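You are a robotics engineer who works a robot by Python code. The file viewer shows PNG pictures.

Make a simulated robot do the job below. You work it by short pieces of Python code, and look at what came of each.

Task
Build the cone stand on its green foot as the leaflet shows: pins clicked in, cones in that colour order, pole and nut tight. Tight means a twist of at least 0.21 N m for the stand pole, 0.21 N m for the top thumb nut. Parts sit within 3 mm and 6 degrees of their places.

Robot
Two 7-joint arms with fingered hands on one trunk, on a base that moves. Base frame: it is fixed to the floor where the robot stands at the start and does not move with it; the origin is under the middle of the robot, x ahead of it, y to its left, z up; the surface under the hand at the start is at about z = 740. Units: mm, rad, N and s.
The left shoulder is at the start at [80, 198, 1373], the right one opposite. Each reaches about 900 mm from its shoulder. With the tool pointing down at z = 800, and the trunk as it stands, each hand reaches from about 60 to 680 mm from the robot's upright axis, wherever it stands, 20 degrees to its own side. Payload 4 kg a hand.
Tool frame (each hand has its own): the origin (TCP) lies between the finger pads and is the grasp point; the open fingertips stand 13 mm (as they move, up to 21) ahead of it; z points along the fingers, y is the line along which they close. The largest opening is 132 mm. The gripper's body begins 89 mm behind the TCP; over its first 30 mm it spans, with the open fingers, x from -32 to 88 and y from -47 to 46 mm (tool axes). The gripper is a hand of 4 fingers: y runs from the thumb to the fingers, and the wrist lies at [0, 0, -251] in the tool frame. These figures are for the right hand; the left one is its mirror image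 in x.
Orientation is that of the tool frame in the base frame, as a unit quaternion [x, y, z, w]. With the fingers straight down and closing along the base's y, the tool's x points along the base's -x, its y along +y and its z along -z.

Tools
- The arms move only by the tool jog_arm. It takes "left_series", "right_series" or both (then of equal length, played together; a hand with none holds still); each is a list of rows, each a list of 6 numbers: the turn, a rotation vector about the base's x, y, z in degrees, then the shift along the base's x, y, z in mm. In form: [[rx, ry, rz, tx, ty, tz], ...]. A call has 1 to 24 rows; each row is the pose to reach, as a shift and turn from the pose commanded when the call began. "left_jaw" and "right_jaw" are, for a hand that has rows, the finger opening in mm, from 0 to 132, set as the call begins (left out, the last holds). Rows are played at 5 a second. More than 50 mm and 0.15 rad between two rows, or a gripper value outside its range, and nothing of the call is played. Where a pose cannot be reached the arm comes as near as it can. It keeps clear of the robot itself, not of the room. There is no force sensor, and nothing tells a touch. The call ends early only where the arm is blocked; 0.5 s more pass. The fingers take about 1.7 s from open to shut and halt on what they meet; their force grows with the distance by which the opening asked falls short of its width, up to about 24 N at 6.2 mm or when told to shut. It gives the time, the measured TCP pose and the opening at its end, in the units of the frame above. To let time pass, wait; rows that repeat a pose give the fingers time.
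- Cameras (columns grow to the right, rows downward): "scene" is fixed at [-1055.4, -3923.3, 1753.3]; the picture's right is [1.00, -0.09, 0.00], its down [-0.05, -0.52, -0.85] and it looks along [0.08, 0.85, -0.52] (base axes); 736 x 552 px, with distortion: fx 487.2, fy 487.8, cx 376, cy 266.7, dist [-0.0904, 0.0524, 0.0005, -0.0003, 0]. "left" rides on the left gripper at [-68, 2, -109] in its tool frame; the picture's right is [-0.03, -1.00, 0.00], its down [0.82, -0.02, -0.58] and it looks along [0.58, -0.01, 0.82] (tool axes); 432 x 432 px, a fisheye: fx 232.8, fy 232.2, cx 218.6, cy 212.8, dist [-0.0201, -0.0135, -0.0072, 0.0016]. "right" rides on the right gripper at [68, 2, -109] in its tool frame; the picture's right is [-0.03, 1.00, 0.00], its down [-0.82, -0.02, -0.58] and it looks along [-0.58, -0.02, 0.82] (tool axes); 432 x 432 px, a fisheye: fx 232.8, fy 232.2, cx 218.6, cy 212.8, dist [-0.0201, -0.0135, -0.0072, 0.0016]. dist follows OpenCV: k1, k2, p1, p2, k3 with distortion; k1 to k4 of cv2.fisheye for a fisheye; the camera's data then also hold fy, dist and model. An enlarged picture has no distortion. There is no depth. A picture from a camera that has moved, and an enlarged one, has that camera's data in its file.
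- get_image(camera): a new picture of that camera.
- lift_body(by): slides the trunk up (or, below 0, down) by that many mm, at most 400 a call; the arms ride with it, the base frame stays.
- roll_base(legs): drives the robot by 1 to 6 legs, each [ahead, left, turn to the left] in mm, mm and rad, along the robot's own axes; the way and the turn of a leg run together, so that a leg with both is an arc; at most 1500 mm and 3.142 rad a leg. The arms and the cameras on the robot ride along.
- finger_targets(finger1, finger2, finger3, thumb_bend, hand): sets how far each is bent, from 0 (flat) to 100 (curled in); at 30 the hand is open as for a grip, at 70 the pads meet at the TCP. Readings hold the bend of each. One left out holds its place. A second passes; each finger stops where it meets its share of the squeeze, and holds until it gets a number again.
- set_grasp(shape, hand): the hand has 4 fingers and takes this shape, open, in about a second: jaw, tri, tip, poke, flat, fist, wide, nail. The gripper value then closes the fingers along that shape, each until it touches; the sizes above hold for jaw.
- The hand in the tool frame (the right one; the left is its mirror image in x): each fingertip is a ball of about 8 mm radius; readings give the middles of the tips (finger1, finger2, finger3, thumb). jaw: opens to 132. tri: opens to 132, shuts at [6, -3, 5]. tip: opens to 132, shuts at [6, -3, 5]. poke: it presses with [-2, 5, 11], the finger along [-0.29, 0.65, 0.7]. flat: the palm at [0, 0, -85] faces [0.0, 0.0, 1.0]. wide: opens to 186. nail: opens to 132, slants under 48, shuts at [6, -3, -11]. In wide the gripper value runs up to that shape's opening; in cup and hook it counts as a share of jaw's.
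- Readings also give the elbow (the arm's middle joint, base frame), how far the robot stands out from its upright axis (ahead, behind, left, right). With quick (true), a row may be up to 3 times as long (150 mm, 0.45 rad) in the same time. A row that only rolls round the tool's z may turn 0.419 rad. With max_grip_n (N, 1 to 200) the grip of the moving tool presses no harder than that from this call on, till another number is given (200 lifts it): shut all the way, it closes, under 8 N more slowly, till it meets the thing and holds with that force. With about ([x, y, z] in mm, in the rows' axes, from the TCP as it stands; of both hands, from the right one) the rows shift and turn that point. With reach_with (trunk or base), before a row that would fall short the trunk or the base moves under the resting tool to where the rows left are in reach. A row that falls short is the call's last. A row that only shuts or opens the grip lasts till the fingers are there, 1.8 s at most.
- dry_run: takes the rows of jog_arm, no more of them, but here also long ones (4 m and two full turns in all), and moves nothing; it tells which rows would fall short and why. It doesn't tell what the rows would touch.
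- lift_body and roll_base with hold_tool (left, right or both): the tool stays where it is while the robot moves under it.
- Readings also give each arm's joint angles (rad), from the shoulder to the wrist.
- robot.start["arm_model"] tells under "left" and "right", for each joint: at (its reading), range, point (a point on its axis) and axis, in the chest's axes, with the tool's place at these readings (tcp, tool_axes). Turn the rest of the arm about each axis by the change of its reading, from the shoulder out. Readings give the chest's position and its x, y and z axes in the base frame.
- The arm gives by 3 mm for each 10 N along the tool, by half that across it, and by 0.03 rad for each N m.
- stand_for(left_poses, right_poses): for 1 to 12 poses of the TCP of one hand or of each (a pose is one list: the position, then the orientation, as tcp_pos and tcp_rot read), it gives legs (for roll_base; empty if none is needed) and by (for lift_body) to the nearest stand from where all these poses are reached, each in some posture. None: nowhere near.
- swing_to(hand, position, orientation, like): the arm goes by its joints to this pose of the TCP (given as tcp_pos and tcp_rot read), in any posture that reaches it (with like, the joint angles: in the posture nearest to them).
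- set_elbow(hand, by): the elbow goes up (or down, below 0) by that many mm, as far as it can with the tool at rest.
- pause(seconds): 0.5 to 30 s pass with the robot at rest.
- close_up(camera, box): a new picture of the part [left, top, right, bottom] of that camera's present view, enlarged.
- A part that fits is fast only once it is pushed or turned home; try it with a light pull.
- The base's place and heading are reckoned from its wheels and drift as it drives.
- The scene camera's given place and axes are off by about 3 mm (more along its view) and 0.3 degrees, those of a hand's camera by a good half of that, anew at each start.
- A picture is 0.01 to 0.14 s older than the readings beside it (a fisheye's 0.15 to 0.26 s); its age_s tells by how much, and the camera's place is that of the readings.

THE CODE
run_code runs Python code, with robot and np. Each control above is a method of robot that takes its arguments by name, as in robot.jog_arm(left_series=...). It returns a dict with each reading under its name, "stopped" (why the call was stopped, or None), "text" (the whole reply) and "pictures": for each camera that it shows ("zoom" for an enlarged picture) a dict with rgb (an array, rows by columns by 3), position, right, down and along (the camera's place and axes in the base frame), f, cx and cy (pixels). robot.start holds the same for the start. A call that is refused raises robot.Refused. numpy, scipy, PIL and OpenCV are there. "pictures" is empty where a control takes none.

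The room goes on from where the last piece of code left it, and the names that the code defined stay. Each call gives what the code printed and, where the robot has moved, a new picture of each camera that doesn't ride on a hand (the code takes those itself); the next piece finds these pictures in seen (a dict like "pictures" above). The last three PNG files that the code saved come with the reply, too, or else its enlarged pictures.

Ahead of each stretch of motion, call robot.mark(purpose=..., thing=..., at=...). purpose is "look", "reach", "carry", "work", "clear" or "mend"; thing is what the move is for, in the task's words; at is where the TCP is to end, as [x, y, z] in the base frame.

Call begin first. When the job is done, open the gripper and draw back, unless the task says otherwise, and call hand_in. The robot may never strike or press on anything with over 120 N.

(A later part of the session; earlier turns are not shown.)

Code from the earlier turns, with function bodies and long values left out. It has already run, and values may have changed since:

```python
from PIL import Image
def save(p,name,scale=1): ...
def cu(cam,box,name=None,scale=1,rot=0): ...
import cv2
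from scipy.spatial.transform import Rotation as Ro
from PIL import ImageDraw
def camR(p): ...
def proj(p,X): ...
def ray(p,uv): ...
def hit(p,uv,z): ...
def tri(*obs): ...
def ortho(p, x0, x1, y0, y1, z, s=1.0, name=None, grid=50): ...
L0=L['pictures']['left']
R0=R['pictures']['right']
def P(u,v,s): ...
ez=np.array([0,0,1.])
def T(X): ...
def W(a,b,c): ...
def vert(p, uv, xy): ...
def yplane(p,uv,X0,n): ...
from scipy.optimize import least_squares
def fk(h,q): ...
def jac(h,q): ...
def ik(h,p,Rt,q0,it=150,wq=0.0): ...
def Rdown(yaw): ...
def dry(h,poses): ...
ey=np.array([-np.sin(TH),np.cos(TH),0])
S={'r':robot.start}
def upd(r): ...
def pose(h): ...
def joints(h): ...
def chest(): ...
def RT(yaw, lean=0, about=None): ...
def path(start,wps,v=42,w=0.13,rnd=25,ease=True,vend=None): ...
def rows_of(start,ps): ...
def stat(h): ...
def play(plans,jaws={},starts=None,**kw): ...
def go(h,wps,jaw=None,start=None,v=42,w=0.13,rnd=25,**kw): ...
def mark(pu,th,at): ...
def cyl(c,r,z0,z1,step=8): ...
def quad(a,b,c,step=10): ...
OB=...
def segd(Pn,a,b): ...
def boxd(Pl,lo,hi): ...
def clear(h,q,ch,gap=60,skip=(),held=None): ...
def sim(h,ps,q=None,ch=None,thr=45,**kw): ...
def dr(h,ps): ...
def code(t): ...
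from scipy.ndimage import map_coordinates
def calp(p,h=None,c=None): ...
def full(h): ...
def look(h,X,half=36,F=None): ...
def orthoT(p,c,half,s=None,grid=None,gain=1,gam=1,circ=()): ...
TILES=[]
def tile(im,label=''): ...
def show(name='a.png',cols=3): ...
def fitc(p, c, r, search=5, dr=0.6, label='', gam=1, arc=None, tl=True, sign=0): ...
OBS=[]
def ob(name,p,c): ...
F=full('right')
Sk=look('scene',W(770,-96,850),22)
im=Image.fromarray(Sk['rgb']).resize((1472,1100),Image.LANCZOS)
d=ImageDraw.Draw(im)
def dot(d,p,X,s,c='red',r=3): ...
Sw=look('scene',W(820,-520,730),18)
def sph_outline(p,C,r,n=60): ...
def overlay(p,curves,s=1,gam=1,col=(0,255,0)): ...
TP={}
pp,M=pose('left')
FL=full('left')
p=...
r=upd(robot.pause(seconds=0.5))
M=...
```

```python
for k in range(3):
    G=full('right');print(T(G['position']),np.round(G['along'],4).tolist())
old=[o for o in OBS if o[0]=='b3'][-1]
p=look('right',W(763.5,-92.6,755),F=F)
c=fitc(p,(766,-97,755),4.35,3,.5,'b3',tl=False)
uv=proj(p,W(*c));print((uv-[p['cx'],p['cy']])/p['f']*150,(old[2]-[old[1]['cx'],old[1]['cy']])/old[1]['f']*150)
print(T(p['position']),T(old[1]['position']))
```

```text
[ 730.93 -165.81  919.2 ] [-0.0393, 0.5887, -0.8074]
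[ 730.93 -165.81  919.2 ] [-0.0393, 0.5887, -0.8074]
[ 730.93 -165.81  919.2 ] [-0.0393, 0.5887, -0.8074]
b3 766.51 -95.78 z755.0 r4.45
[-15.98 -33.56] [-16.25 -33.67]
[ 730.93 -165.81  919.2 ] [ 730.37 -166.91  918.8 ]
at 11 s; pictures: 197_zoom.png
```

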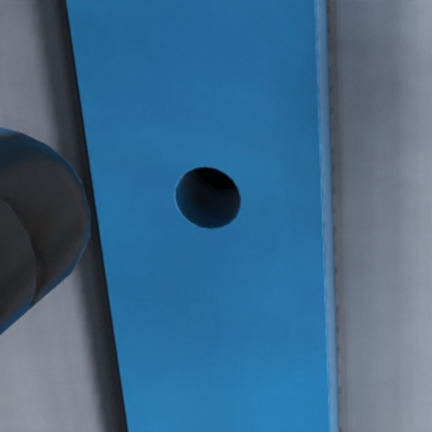

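```python
MT={'right':[np.array([68.3,1.3,-109.3]),np.array([[-0.0272,-0.8155,-0.578],[0.9996,-0.0217,-0.0164],[0.0007,-0.5784,0.8158]])],
    'left':[np.array([-67.3,3.0,-109.0]),np.array([[-0.0241,0.8159,0.5777],[-0.9997,-0.0193,-0.0144],[-0.0006,-0.5779,0.8161]])]}
for h in MT:
    u,s_,vt=np.linalg.svd(MT[h][1]);MT[h][1]=u@vt
def at(p,tool,h=None):
    # the picture p, placed by the fixed mount on the given tool pose
    h=h or p['hand'];q=dict(p);q['position']=tool[0]+tool[1]@MT[h][0];C=tool[1]@MT[h][1]
    q['right'],q['down'],q['along']=C.T;q['tool']=tool;return q
I0=(np.zeros(3),np.eye(3))
def edgepts(p,c,r0,r1,angs):
    g=cv2.GaussianBlur(p['rgb'].astype(np.float32),(0,0),1.0);out=[]
    for a in np.radians(angs):
        rr=np.arange(r0,r1,0.5);u=c[0]+rr*np.cos(a);v=c[1]-rr*np.sin(a)
        d=np.linalg.norm(np.stack([np.gradient(map_coordinates(g[...,k],[v,u],order=1)) for k in range(3)]),axis=0)
        i=np.argmax(d);out.append((u[i],v[i]))
    return np.array(out)
spec={0:((197,205),range(130,235,6)),1:((202,203),range(125,235,6)),2:((226,203),range(-55,55,6)),3:((228,200),range(-50,50,6)),
      4:((210,235),range(-10,100,6)),5:((222,245),range(-10,80,6)),6:((165,245),range(95,190,6)),7:((165,225),range(90,190,6))}
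EP={i:edgepts(TP[i][0],c,55,115,a) for i,(c,a) in spec.items()}
for h,ids in (('right',range(4)),('left',range(4,8))):
    def res(v,prior=True):
        o=[]
        for i in ids:
            q=at(TP[i][0],I0,h);C=np.array(TP[i][1],float)-(MT[h][0]+v[:3])
            for uv in EP[i]:
                d=ray(q,uv)[1];o.append(np.linalg.norm(C-(C@d)*d)-v[3])
        return np.r_[o,v[:3]*0.15,(v[3]-8)*1]
    s_=least_squares(res,[0,0,0,8],loss='soft_l1',f_scale=0.2);print(h,s_.x,np.std(s_.fun))
    for i in ids:
        q=at(TP[i][0],(s_.x[:3],np.eye(3)),h);C=np.array(TP[i][1],float)
        tile(overlay(q,[sph_outline(q,C,s_.x[3],30),EP[i]],gam=.6))
show(cols=4)
```

```text
right [-1.64  0.56  0.34  8.68] 0.5272646117709369
left [-0.48 -1.99  0.45  8.44] 0.5163721305118222
at 11 s; pictures: a.png
```

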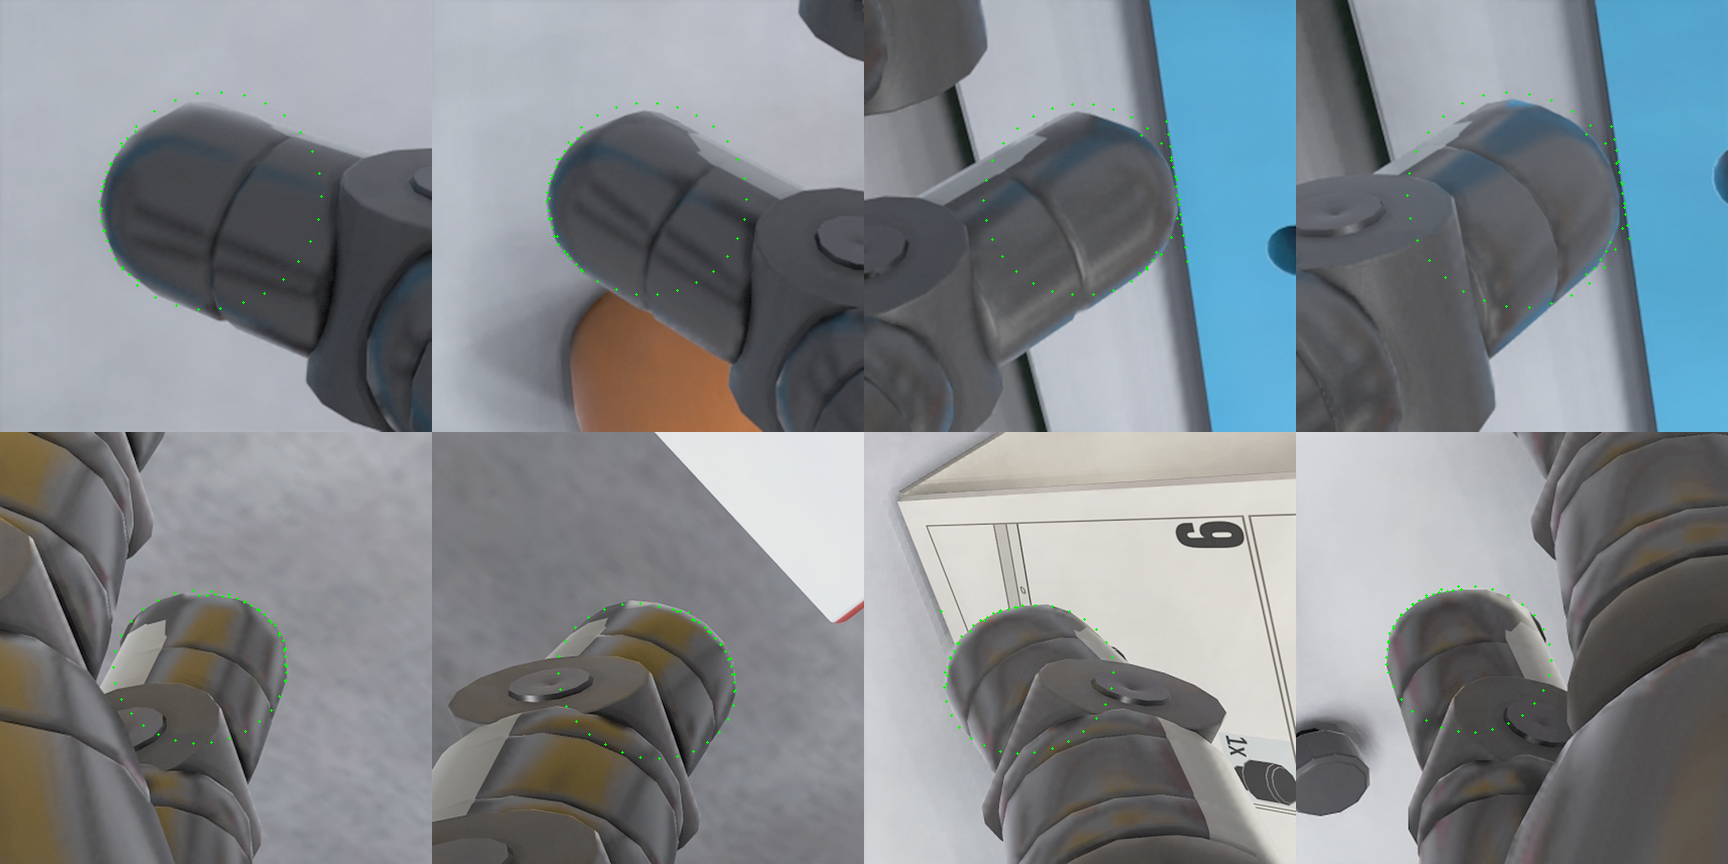

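```python
GIV={h:[MT[h][0].copy(),MT[h][1].copy()] for h in MT}
MT['right'][0]=np.array([66.5,2.1,-108.7]);MT['left'][0]=np.array([-67.8,1.0,-108.6])
EST={}
def full(h):
    p=dict(robot.get_image(camera=h)['pictures'][h]);p['hand']=h
    Mc=camR(p).T@GIV[h][1].T;pc=p['position']-Mc@GIV[h][0];pr,Mr=pose(h)
    if np.linalg.norm(pc-pr)>4: print('camera/readings differ',T(pc-pr))
    M=Ro.from_matrix([Mc,Mc,Mr]).mean().as_matrix()
    EST[h]=((pc+pr)/2,M);return at(p,EST[h])
def look(h,X,half=36,F=None):
    if h=='scene':
        uv=proj(robot.start['pictures']['scene'],X);return cu('scene',[uv[0]-half,uv[1]-half*.75,uv[0]+half,uv[1]+half*.75])
    F=F or full(h);uv=np.clip(proj(F,X),half,432-half)
    return at(dict(cu(h,[uv[0]-half,uv[1]-half,uv[0]+half,uv[1]+half]),hand=h),F['tool'])
def meas(h,n,c,r,search=4,dr=.4,F=None,half=36,**kw):
    p=look(h,W(*c),half,F=F);return ob(n,p,fitc(p,c,r,search,dr,n,**kw))
OBS.clear()
F=full('right');print(T(EST['right'][0]))
b2=meas('right','b2',(764.5,-160,755),4.4,F=F);b3=meas('right','b3',(766,-96,755),4.4,F=F);b4=meas('right','b4',(767,-32,755),4.4,F=F);b5=meas('right','b5',(769,57,755),4.4,F=F)
o2=meas('right','or2',(691,-5,781),4.4,F=F);o3=meas('right','or3',(675,85,781),4.4,F=F)
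TILES.clear()
yawb=-90-np.degrees(np.arctan2(b5[0]-b2[0],b5[1]-b2[1]));print(yawb)
Rbar=RT(yawb,-6,ey)
tipmid=W(b3[0]-2.0,b3[1],740.5+11.3)
g=tipmid-Rbar@np.array([0,0,5.]);print(T(g))
pl=path(EST['right'],[(g+[0,0,25],Rbar),(g,Rbar)],v=20,rnd=8)
sim('right',pl,gap=44,thr=50);dr('right',pl)
```

```text
[741.97 -97.08 810.74]
b2 763.86 -158.65 z755.0 r4.44
b3 765.26 -94.46 z755.0 r4.42
b4 766.80 -30.43 z755.0 r4.41
b5 768.80 58.32 z755.0 r4.38
or2 691.75 -4.06 z781.0 r4.35
or3 675.35 85.81 z781.0 r4.28
-91.30359445858694
[762.73 -94.46 756.77]
right 5 rows; ik err 0.2 q [-0.12  0.47  0.47  0.43  2.69  1.5  -0.29] {'wall': (6, 'fing', 4), 'pole': (42, 'fore', 4)}
every row is in reach
at 11 s; pictures: scene, 202_zoom.png, 203_zoom.png, 204_zoom.png
```

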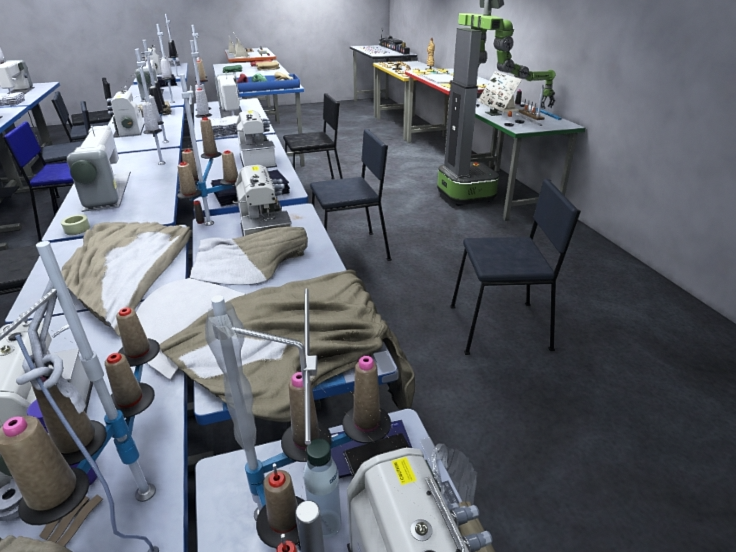

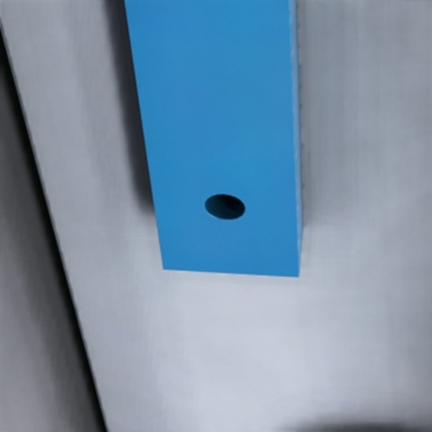

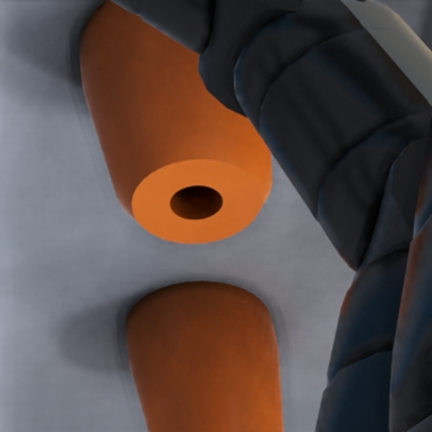

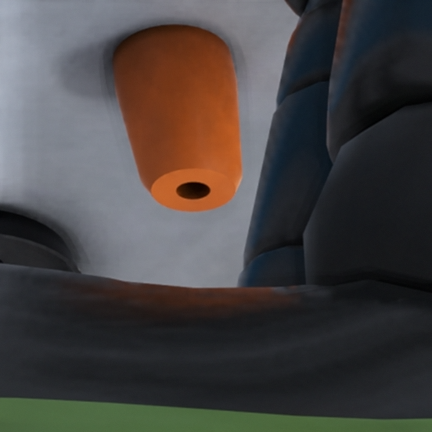

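```python
mark('reach','blue bar',g)
play({'right':pl},{'right':44},{'right':EST['right']})
F=full('right');print(T(EST['right'][0]));save(F,'b.png',2)
b2=meas('right','b2',b2,4.4,F=F);b3=meas('right','b3',b3,4.4,F=F);b4=meas('right','b4',b4,4.4,F=F)
show()
save(look('scene',W(770,-96,800),22),'c.png',1.5)
```

```text
right T [761.31 -93.35 757.8 ] yaw -91.72 z [  5.91  -0.35 -56.99] gap 43.9 q [-0.12  0.47  0.47  0.43  2.68  1.5  -0.28] chest [ 137.06   42.38 1323.9 ] t 12.4 None
[761.26 -93.6  757.07]
b2 763.35 -157.99 z755.0 r4.38
b3 764.88 -94.60 z755.0 r4.39
b4 766.48 -31.26 z755.0 r4.39
at 12 s; pictures: scene, b.png, a.png, c.png
```

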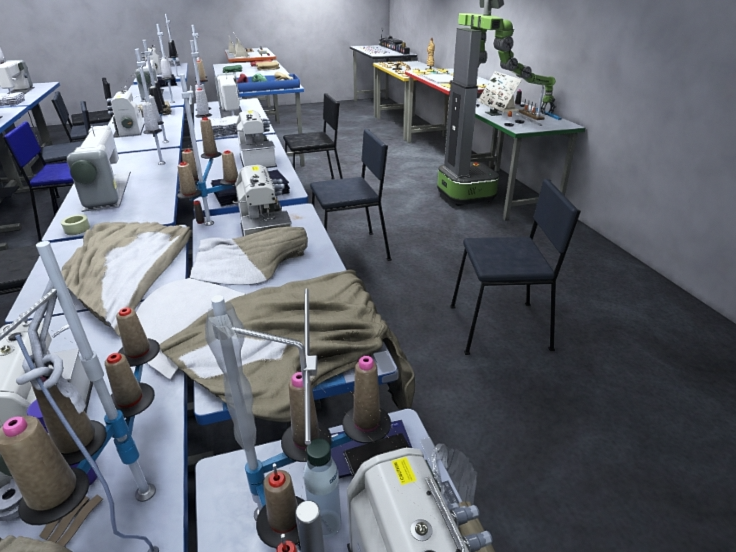

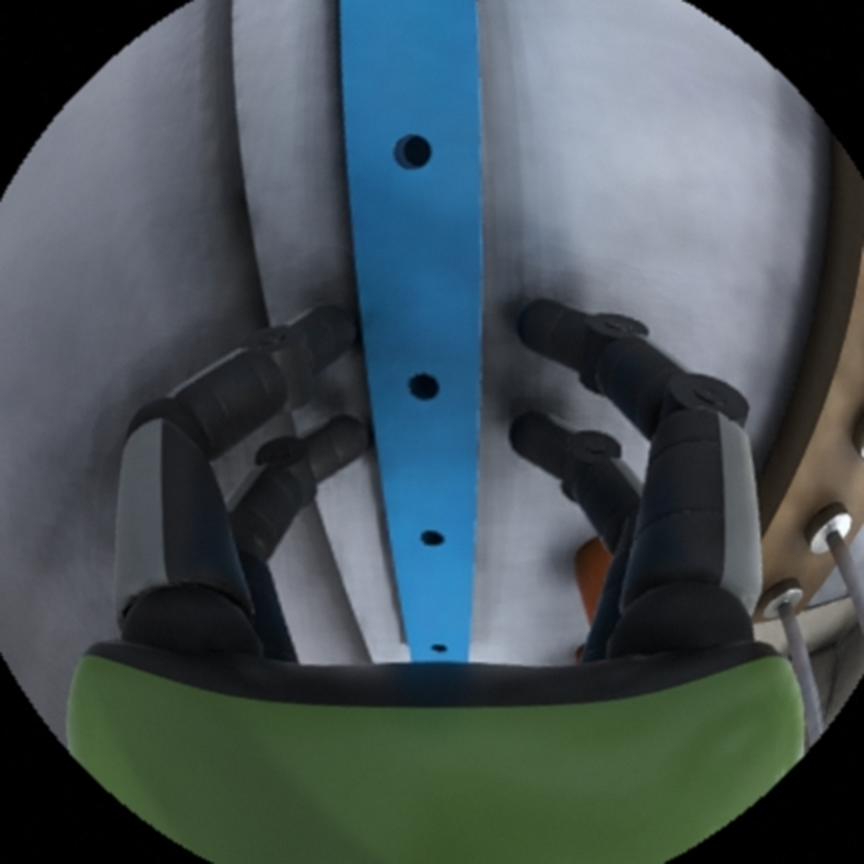

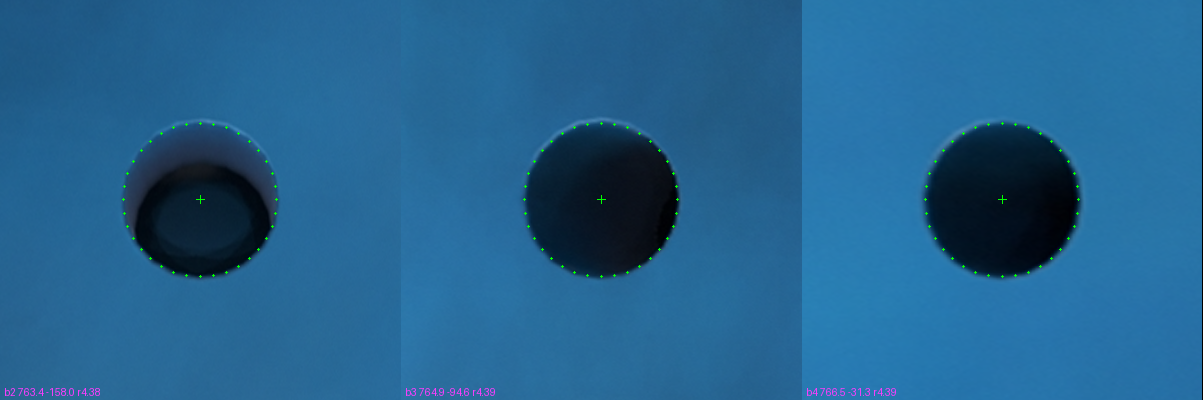

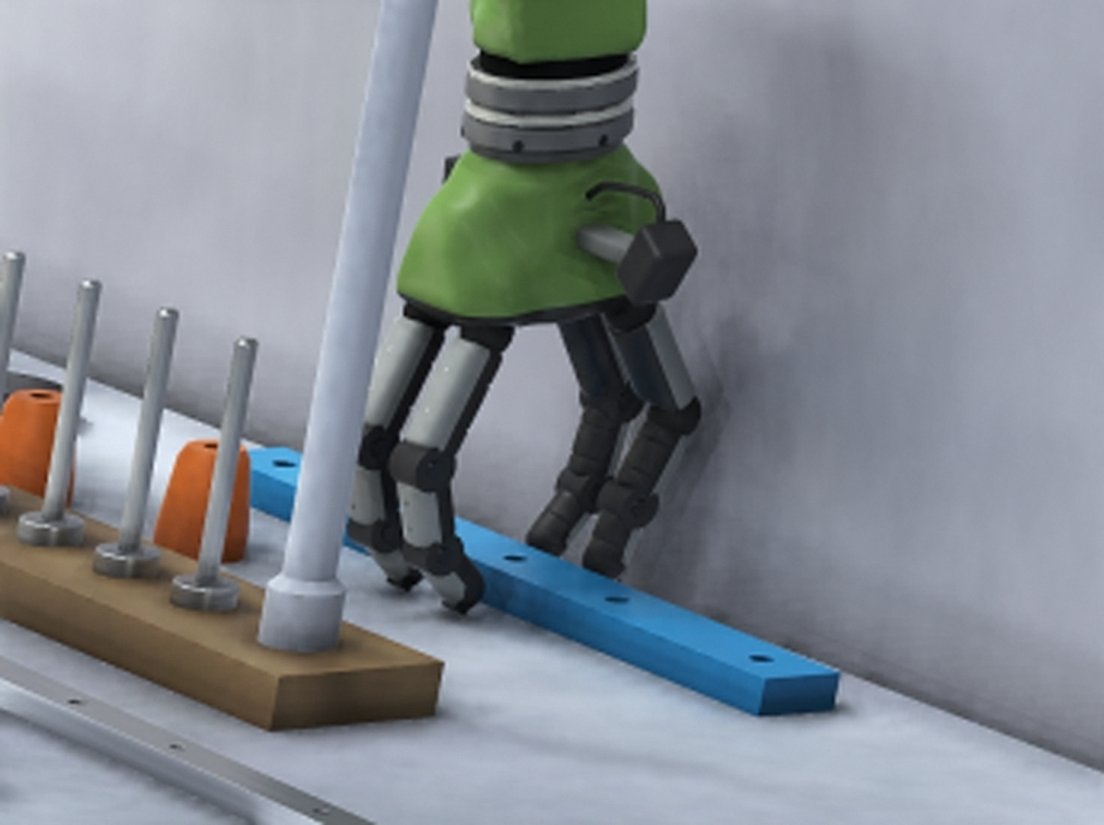

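```python
def rel(h,rows,jaw=None,**kw):
    # rows: table-frame shifts [dx,dy,dz] or with a turn about the vertical in degrees
    a={h+'_series':[[0,0,float(r_[3]) if len(r_)>3 else 0]+[float(x) for x in W(*r_[:3])] for r_ in rows]}
    if jaw is not None:a[h+'_jaw']=float(jaw)
    r=upd(robot.jog_arm(**a,**kw))
    t=r['text'].split('time:')[0]
    if t.strip():print('!!',t)
    stat(h);return r
rel('right',[[0.5,0,-2.5]])
r=rel('right',[[0,0,0]],jaw=0)
print(r['right_fingertips'],r['right_bend'])
F=full('right');print(T(EST['right'][0]));save(F,'b.png',2)
b2=meas('right','b2',(762,-158,752.5),4.45,F=F);b3=meas('right','b3',(763,-94,752.5),4.45,F=F);b4=meas('right','b4',(764,-30,752.5),4.45,F=F)
TILES.clear()
save(look('scene',W(770,-96,800),22),'c.png',1.5)
```

```text
right T [761.52 -93.3  757.4 ] yaw -91.65 z [  5.75  -0.32 -57.01] gap 44.1 q [-0.12  0.49  0.45  0.42  2.69  1.5  -0.28] chest [ 135.29   42.27 1325.2 ] t 13.1 None
right T [761.59 -93.01 755.3 ] yaw -91.56 z [  5.59  -0.3  -57.03] gap 32.1 q [-0.12  0.49  0.45  0.42  2.69  1.5  -0.28] chest [ 135.29   42.27 1325.1 ] t 14.2 None
[[18.1, 21.5, 4.7], [-17.9, 21.1, 5.5], [-17.1, -23.9, 4.9], [18.9, -24.7, 4.1]] [62.0, 62.0, 61.0, 59.0]
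[761.28 -93.11 755.39]
b2 760.55 -157.44 z752.5 r4.46
b3 762.18 -93.15 z752.5 r4.44
b4 763.81 -28.88 z752.5 r4.44
at 14 s; pictures: scene, b.png, c.png
```

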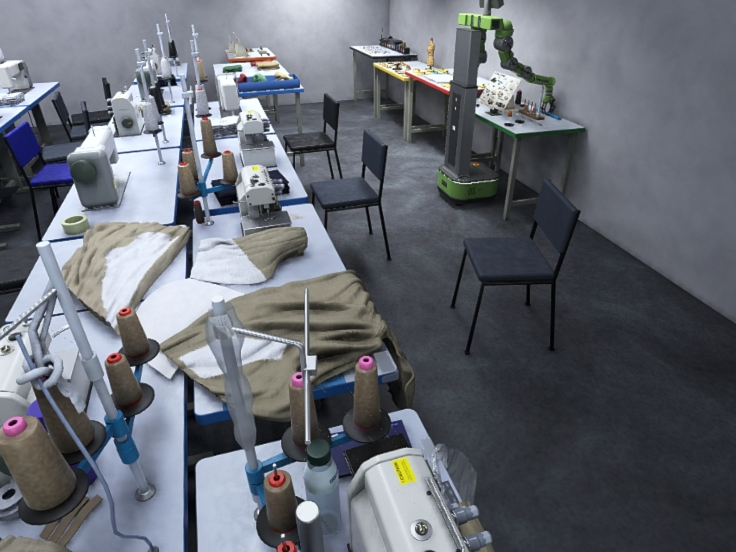

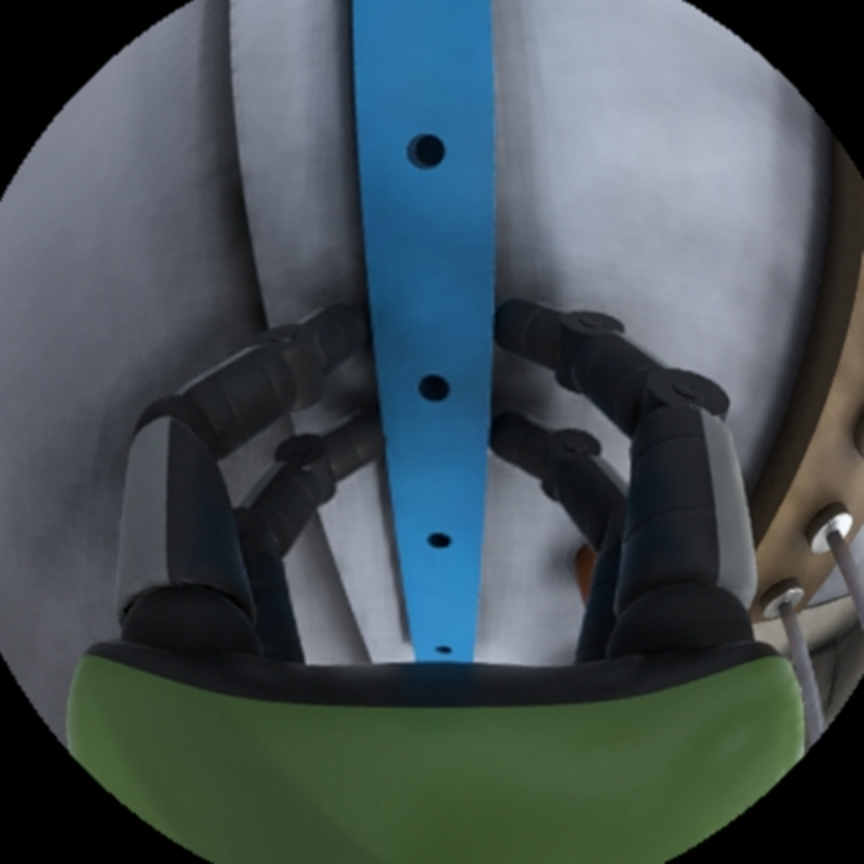

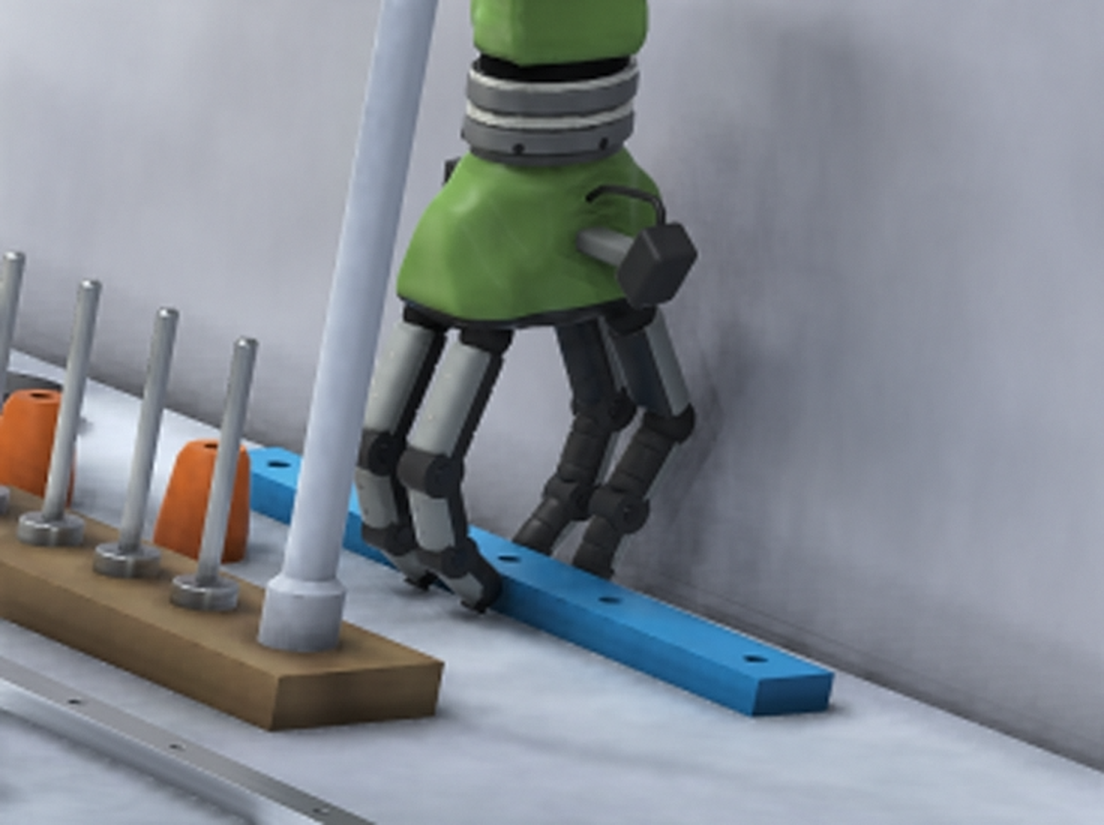

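```python
def inh(h,c,tool=None):
    tool=tool or EST[h];return tool[1].T@(W(*c)-tool[0])
HB={k:inh('right',c) for k,c in dict(b2=b2,b3=b3,b4=b4).items()};Rgrip=EST['right'][1];print(HB)
mark('carry','blue bar',W(318,42,786))
rel('right',[[-1,0,8],[-8,0,24],[-20,0,40]])
F=full('right');save(F,'b.png',2)
for k,v in HB.items():
    c=T(EST['right'][0]+EST['right'][1]@v);c2=meas('right','held',c,4.45,F=F);print(c2-c)
TILES.clear()
save(look('scene',W(750,-96,820),22),'c.png',1.5)
```

```text
{'b2': array([64.31, -0.65,  3.25]), 'b3': array([-0.  , -0.62,  2.97]), 'b4': array([-64.29,  -0.59,   2.69])}
right T [744.52 -93.21 794.5 ] yaw -91.65 z [  6.07  -0.36 -56.98] gap 31.4 q [-0.12  0.26  0.7   0.55  2.61  1.7  -0.36] chest [ 136.37   41.61 1324.  ] t 15.3 None
held 744.16 -158.03 z791.9 r4.43
[0.97 0.02 0.  ]
held 745.39 -92.77 z791.9 r4.53
[0.5  0.99 0.  ]
held 746.66 -27.75 z791.9 r4.50
[0.09 1.74 0.  ]
at 15 s; pictures: scene, b.png, c.png
```

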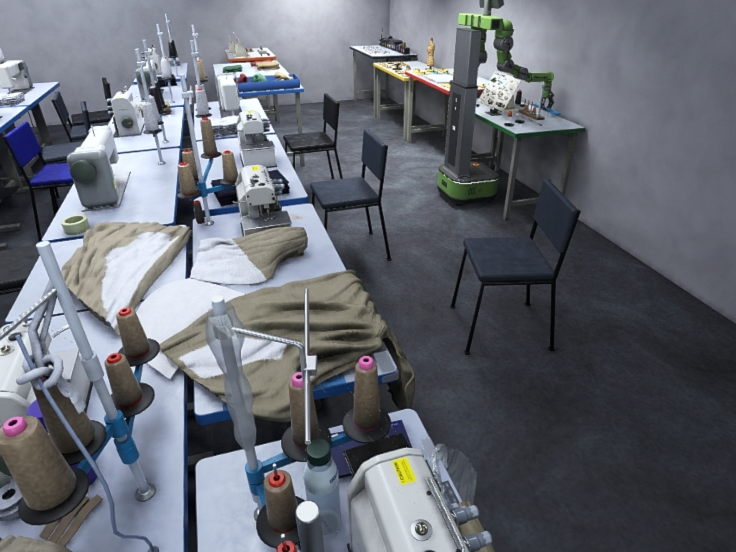

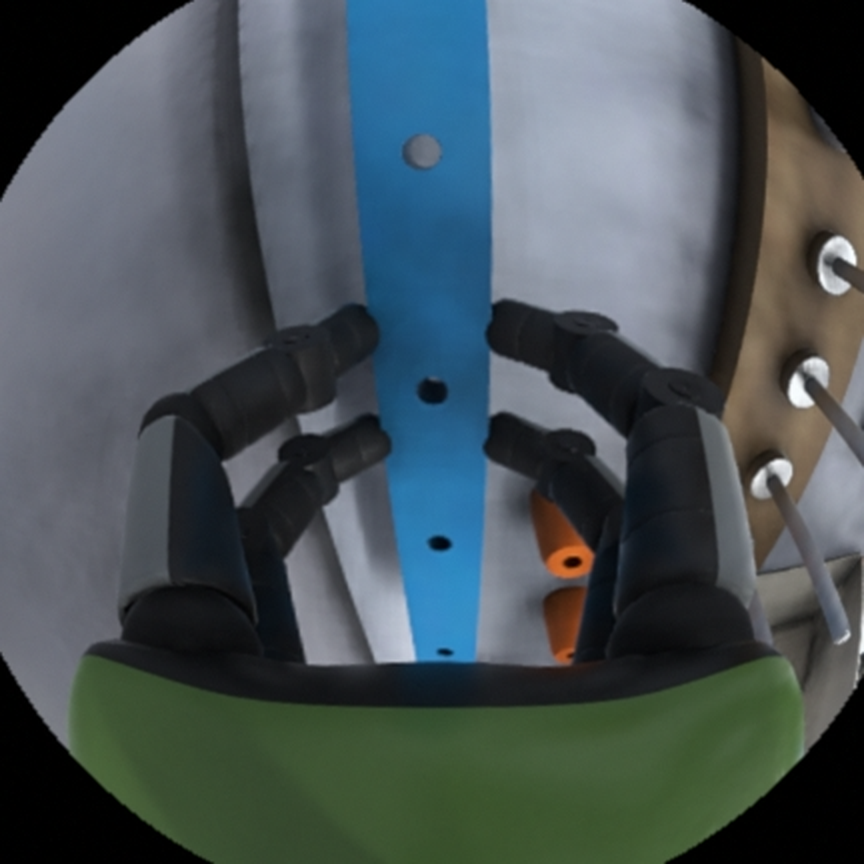

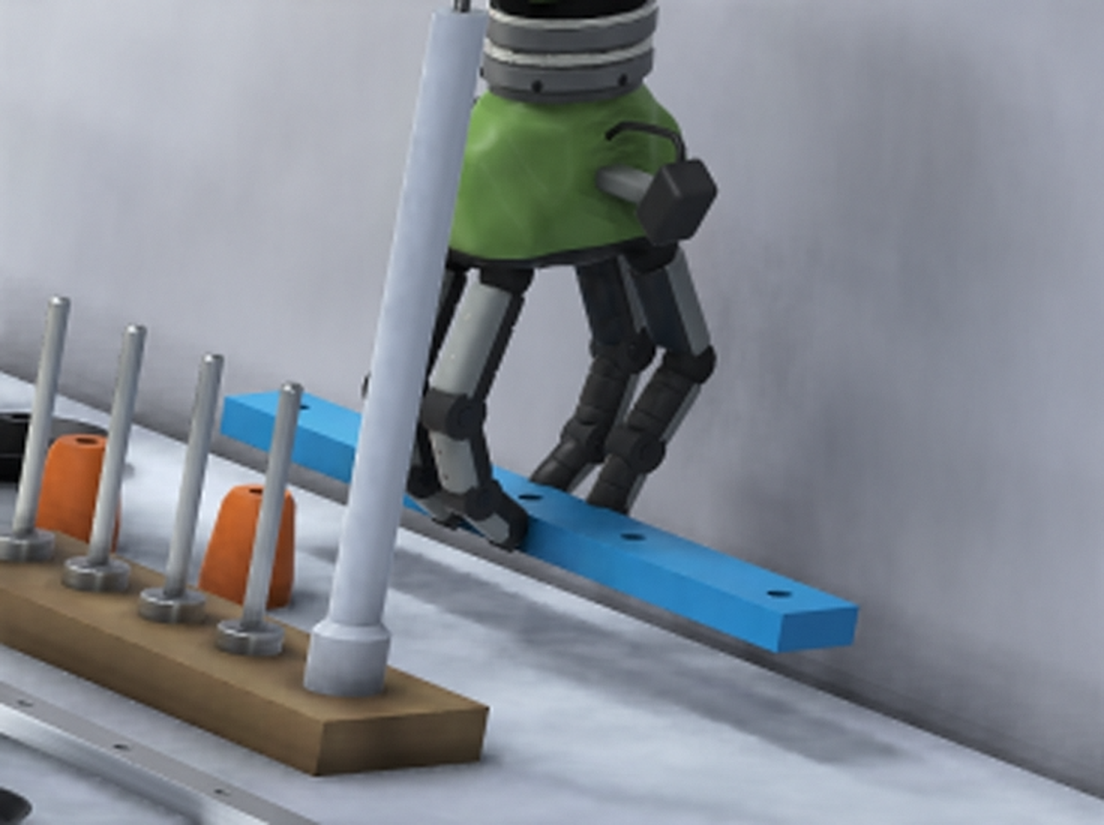

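```python
def clear(h,q,ch,gap=60,skip=(),held=None):
    p,M,pts,axs=fk(h,q);c,C=ch;p=c+C@p;M=C@M;pts=c+pts@C.T;wr=p-251*M[:,2];res={}
    sx=1 if h=='right' else -1
    for n,Pn in OB.items():
        if n in skip: continue
        Pl=(Pn-p)@M;Pl[:,0]*=sx;kn=44+gap*0.19;tp=gap/2+8
        fd=min(min(segd(Pl,np.array([x,s*30,-85.]),np.array([x,s*kn,-45.])).min(),segd(Pl,np.array([x,s*kn,-45.]),np.array([x,s*tp,5.])).min()) for x in (-18,18) for s in (-1,1))-10
        d={'elbow':segd(Pn,pts[2],pts[3]).min()-65,'fore':segd(Pn,pts[3],wr).min()-46,'wrist':min(np.linalg.norm(Pn-wr,axis=1).min()-62,segd(Pn,wr,p-140*M[:,2]).min()-42),
           'body':boxd(Pl,(-35,-47,-150),(35,47,-85)).min(),'cam':boxd(Pl,(35,-18,-135),(88,18,-89)).min(),'fing':fd}
        if held is not None: d['held']=boxd(Pl,*held).min()
        k=min(d,key=d.get);res[n]=(d[k],k)
    return res
r=upd(robot.lift_body(by=100));stat('right');stat('left')
full('right')
Rpl=RT(-90,-4.5,ey)
pl=path(EST['right'],[(W(700,-95,1000),None),(W(655,-95,1055),None),(W(540,-95,1055),None),(W(400,-30,940),Rpl),(W(322,35,860),Rpl)],rnd=20)
held=((-182,-18,0),(182,18,20))
q=sim('right',pl,gap=32,held=held,thr=80);dr('right',pl)
```

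```text
right T [744.69 -93.36 895.3 ] yaw -91.65 z [  5.82  -0.41 -57.  ] gap 31.4 q [-0.12  0.26  0.74  0.52  2.61  1.7  -0.36] chest [ 137.96   43.2  1421.3 ] t 17.0 None
left T [ 291.43  590.06 1066.1 ] yaw -124.04 z [  0.08  -0.21 -57.3 ] gap 131.8 q [ 1.36 -0.59  1.58  1.02  1.15 -2.69  2.33] chest [ 137.96   43.2  1421.3 ] t 17.0 None
right 17 rows; ik err 0.2 q [-1.14 -0.93  0.95  1.53  2.49  1.83  0.57] {'leaflet': (28, 'held', 7), 'wall': (26, 'fing', 0), 'pole': (20, 'held', 5)}
every row is in reach
at 17 s; pictures: scene
```

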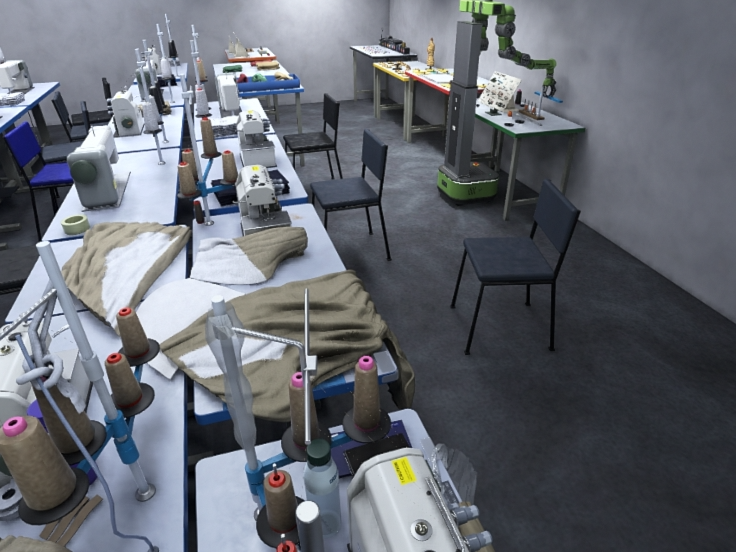

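```python
pl=path(EST['right'],[(W(700,-95,1000),None),(W(655,-95,1058),None),(W(540,-95,1058),None),(W(410,-20,950),Rpl),(W(350,62,845),Rpl)],rnd=20,v=38)
q=sim('right',pl,gap=32,held=held,thr=80);t=dr('right',pl)
if 'every row' in t:
    play({'right':pl},{},{'right':EST['right']})
    F=full('right');print(T(EST['right'][0]));save(F,'b.png',2)
    p=look('right',W(318,42,790),45,F=F);save(p,'a.png',2)
    save(look('scene',W(330,30,800),25),'c.png',1.5)
```

```text
right 19 rows; ik err 0.1 q [-1.09 -0.78  0.91  1.41  2.5   1.82  0.52] {'leaflet': (31, 'held', 8), 'wall': (25, 'fing', 0), 'pole': (23, 'held', 6)}
every row is in reach
right T [349.6   62.72 845.1 ] yaw -90.00 z [  4.83   0.19 -57.1 ] gap 31.2 q [-1.09 -0.74  0.86  1.45  2.49  1.83  0.51] chest [ 134.7   42.4 1423.2] t 21.4 None
[349.    62.53 845.02]
at 21 s; pictures: scene, b.png, a.png, c.png
```

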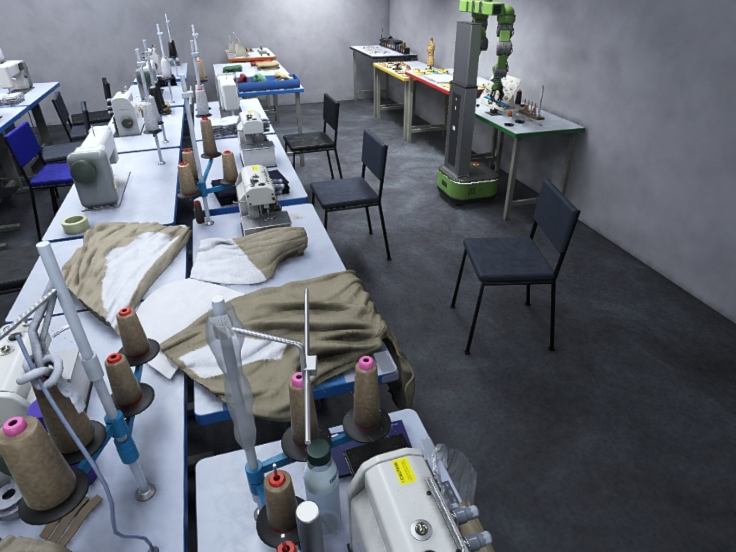

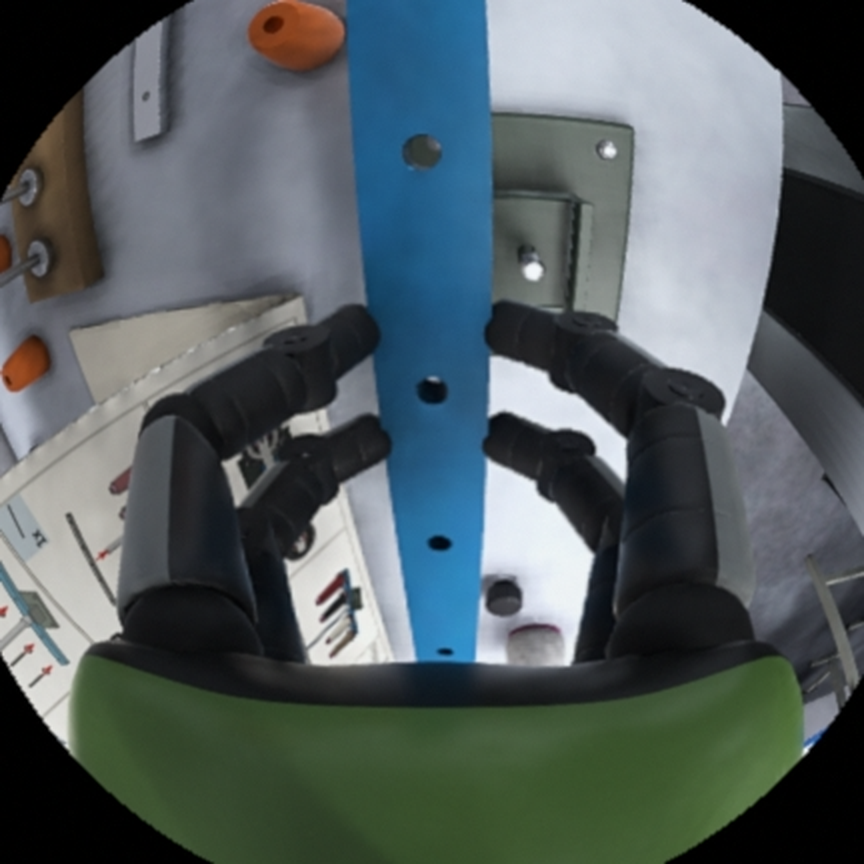

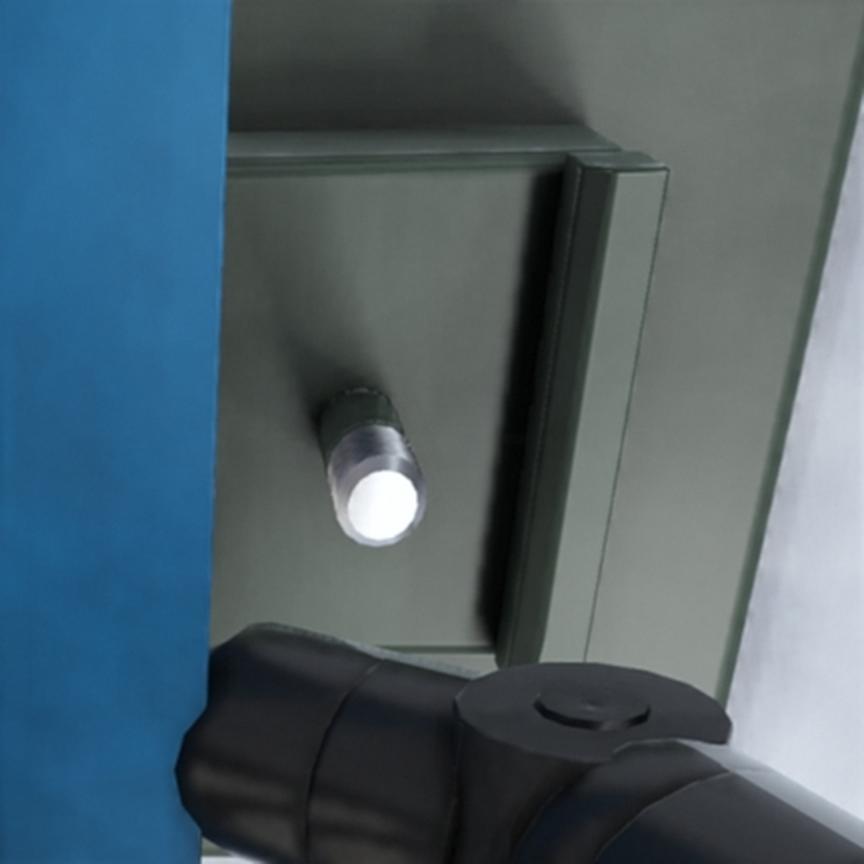

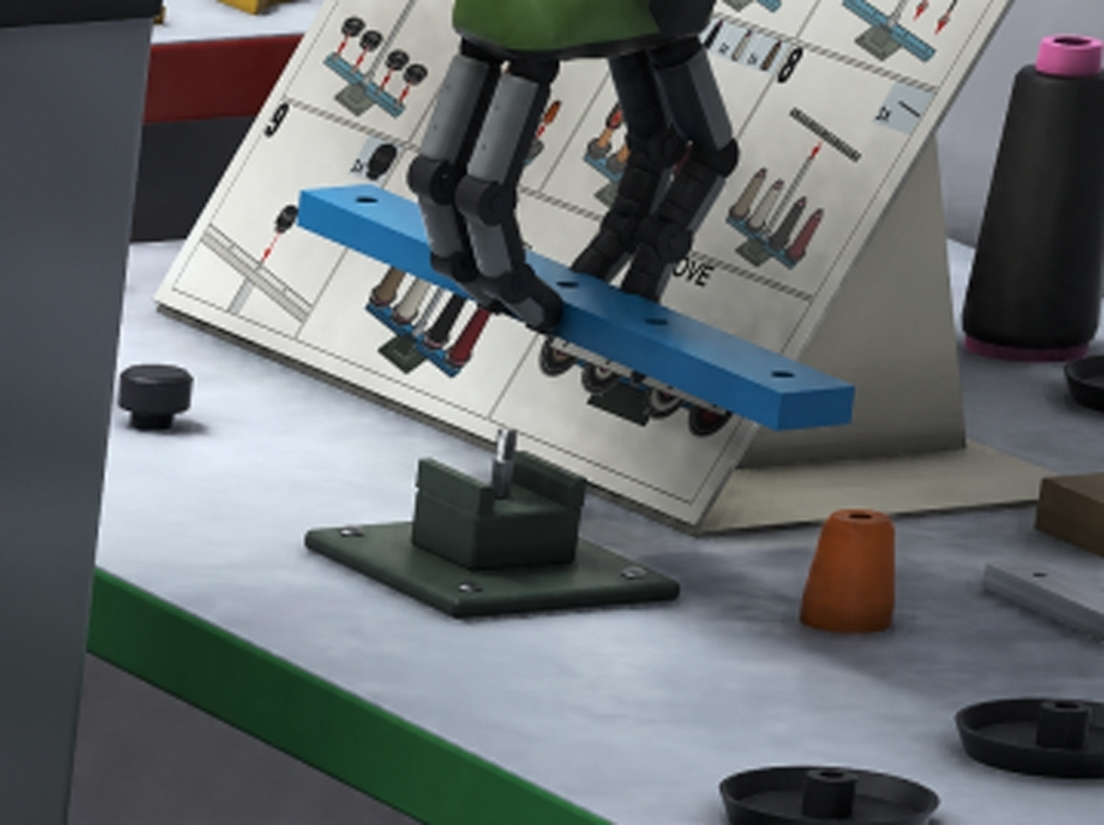

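```python
stud=meas('right','stud',(319,42,792.8),3.0,F=F)
snr=meas('right','s_nr',(283,-4,746),4.5,F=F,search=3)
zb=T(EST['right'][0])[2]-1.3
h2=meas('right','held2',(349,-2,zb),4.45,F=F);h3=meas('right','held3',(349,63,zb),4.45,F=F);h4=meas('right','held4',(349,128,zb),4.45,F=F)
p2=look('right',W(*h2),20,F=F)
tile(orthoT(p2,h2,8,circ=[(h2[0],h2[1],4.45)],gam=.6));tile(orthoT(p2,h2-[0,0,14.5],8,circ=[(h2[0],h2[1],4.0)],gam=.6))
o1=meas('right','or1',(414,-63,778.5),4.4,F=F)
show(cols=4)
orthoT(p,(308,42,777.5),(22,32),s=14,grid=5).save('b.png')
```

```text
stud 318.34 42.23 z792.8 r3.01
s_nr 283.23 -5.01 z746.0 r4.50
held2 350.78 -1.68 z843.7 r4.44
held3 350.16 62.49 z843.7 r4.46
held4 349.63 126.93 z843.7 r4.46
or1 413.37 -64.36 z778.5 r4.43
at 21 s; pictures: a.png, b.png
```

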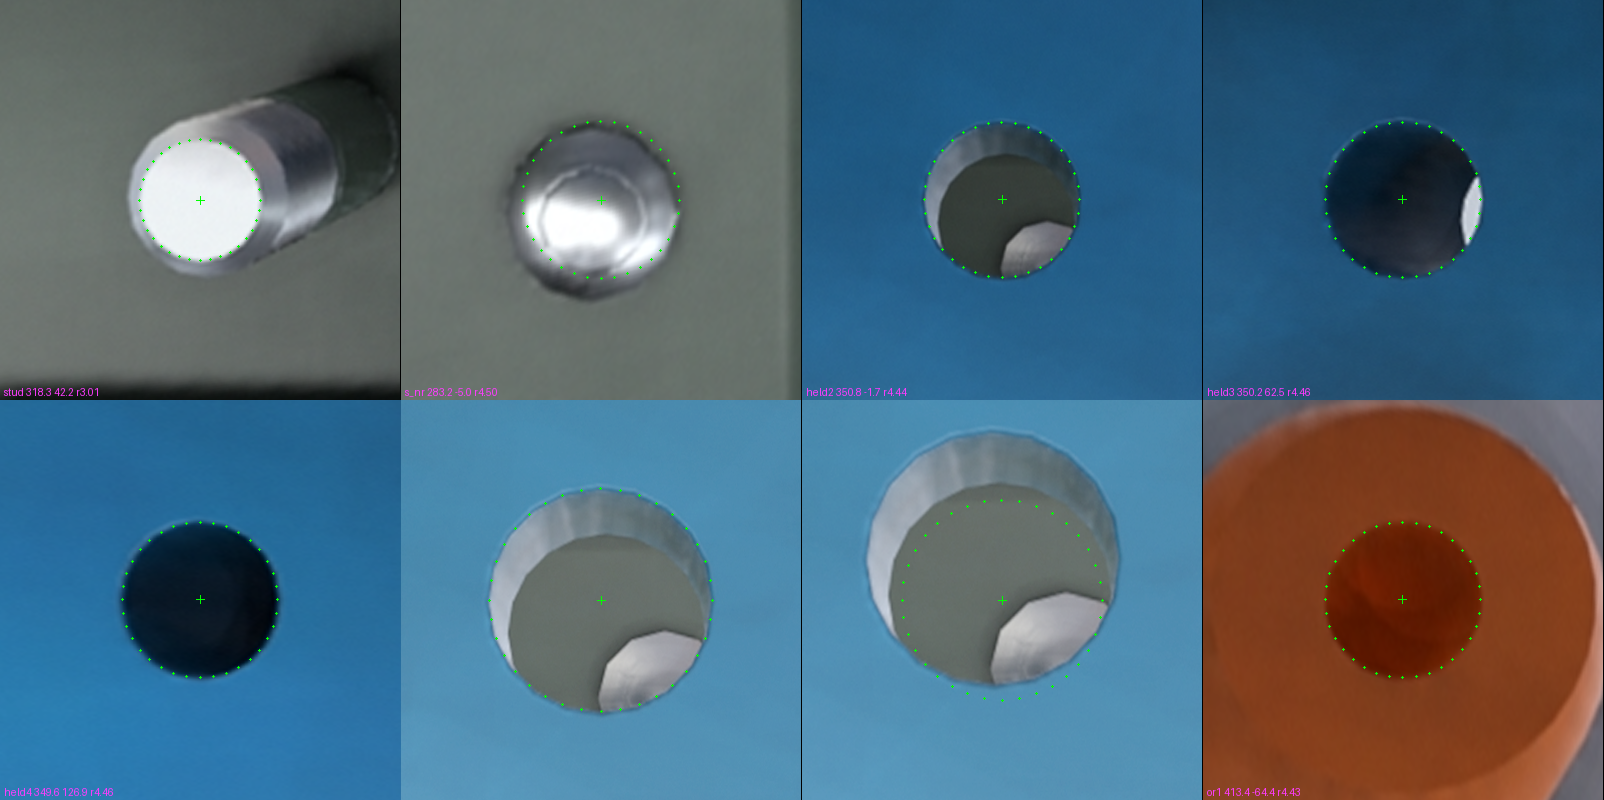

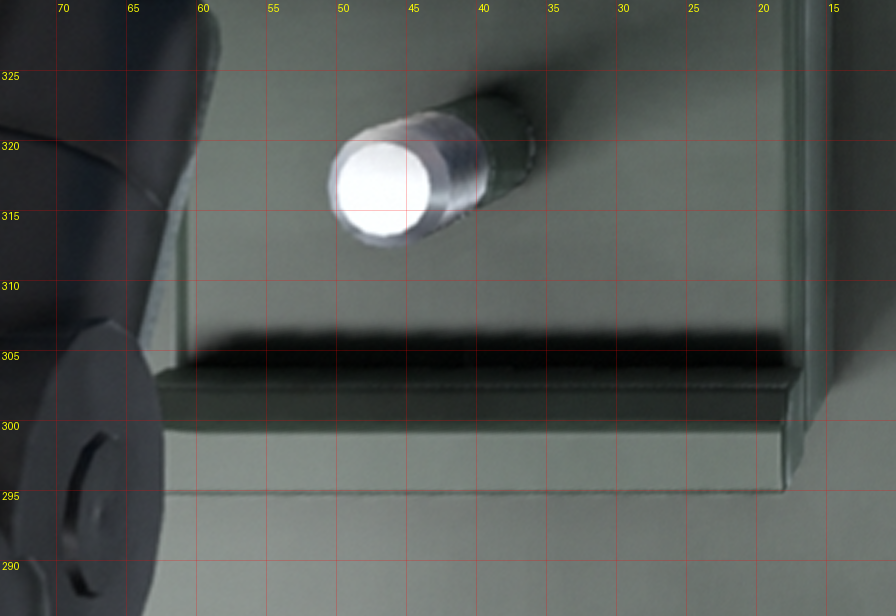

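```python
p0,M0=EST['right']
hb=inh('right',h3)
Rn=Ro.from_rotvec(np.radians(-0.4)*ez+np.radians(0.9)*ey).as_matrix()@M0
tg=W(stud[0],stud[1],792.8+14.5+4)-Rn@hb
pl=path(EST['right'],[(tg+W(4,3,10),Rn),(tg,Rn)],v=20,rnd=6)
play({'right':pl},{},{'right':EST['right']})
F=full('right');print(T(EST['right'][0]),T(tg));save(F,'b.png',2)
c=T(EST['right'][0]+EST['right'][1]@hb)
h2=meas('right','held2',c-[0,64.3,0],4.45,F=F);h3=meas('right','held3',c,4.45,F=F);h4=meas('right','held4',c+[0,64.3,0],4.45,F=F)
snr2=meas('right','s_nr',snr,4.5,F=F,search=3);sfr2=meas('right','s_fr',snr+[72,0,0],4.5,F=F,search=3)
p3=look('right',W(*h3),20,F=F);tile(overlay(p3,[],gam=.6))
show(cols=3)
save(look('scene',W(330,30,800),20),'c.png',1.5)
```

```text
right T [317.07  41.93 812.6 ] yaw -90.57 z [  3.87   0.28 -57.17] gap 31.2 q [-1.16 -0.78  0.76  1.47  2.56  1.71  0.66] chest [ 134.68   42.31 1423.2 ] t 22.7 None
[316.48  41.73 812.12] [317.2   42.28 812.62]
held2 317.80 -22.50 z810.8 r4.40
held3 317.57 41.76 z810.8 r4.48
held4 317.48 106.55 z810.8 r4.48
s_nr 283.22 -6.26 z746.0 r4.28
s_fr 354.49 -5.45 z746.0 r4.84
at 23 s; pictures: scene, b.png, a.png, c.png
```

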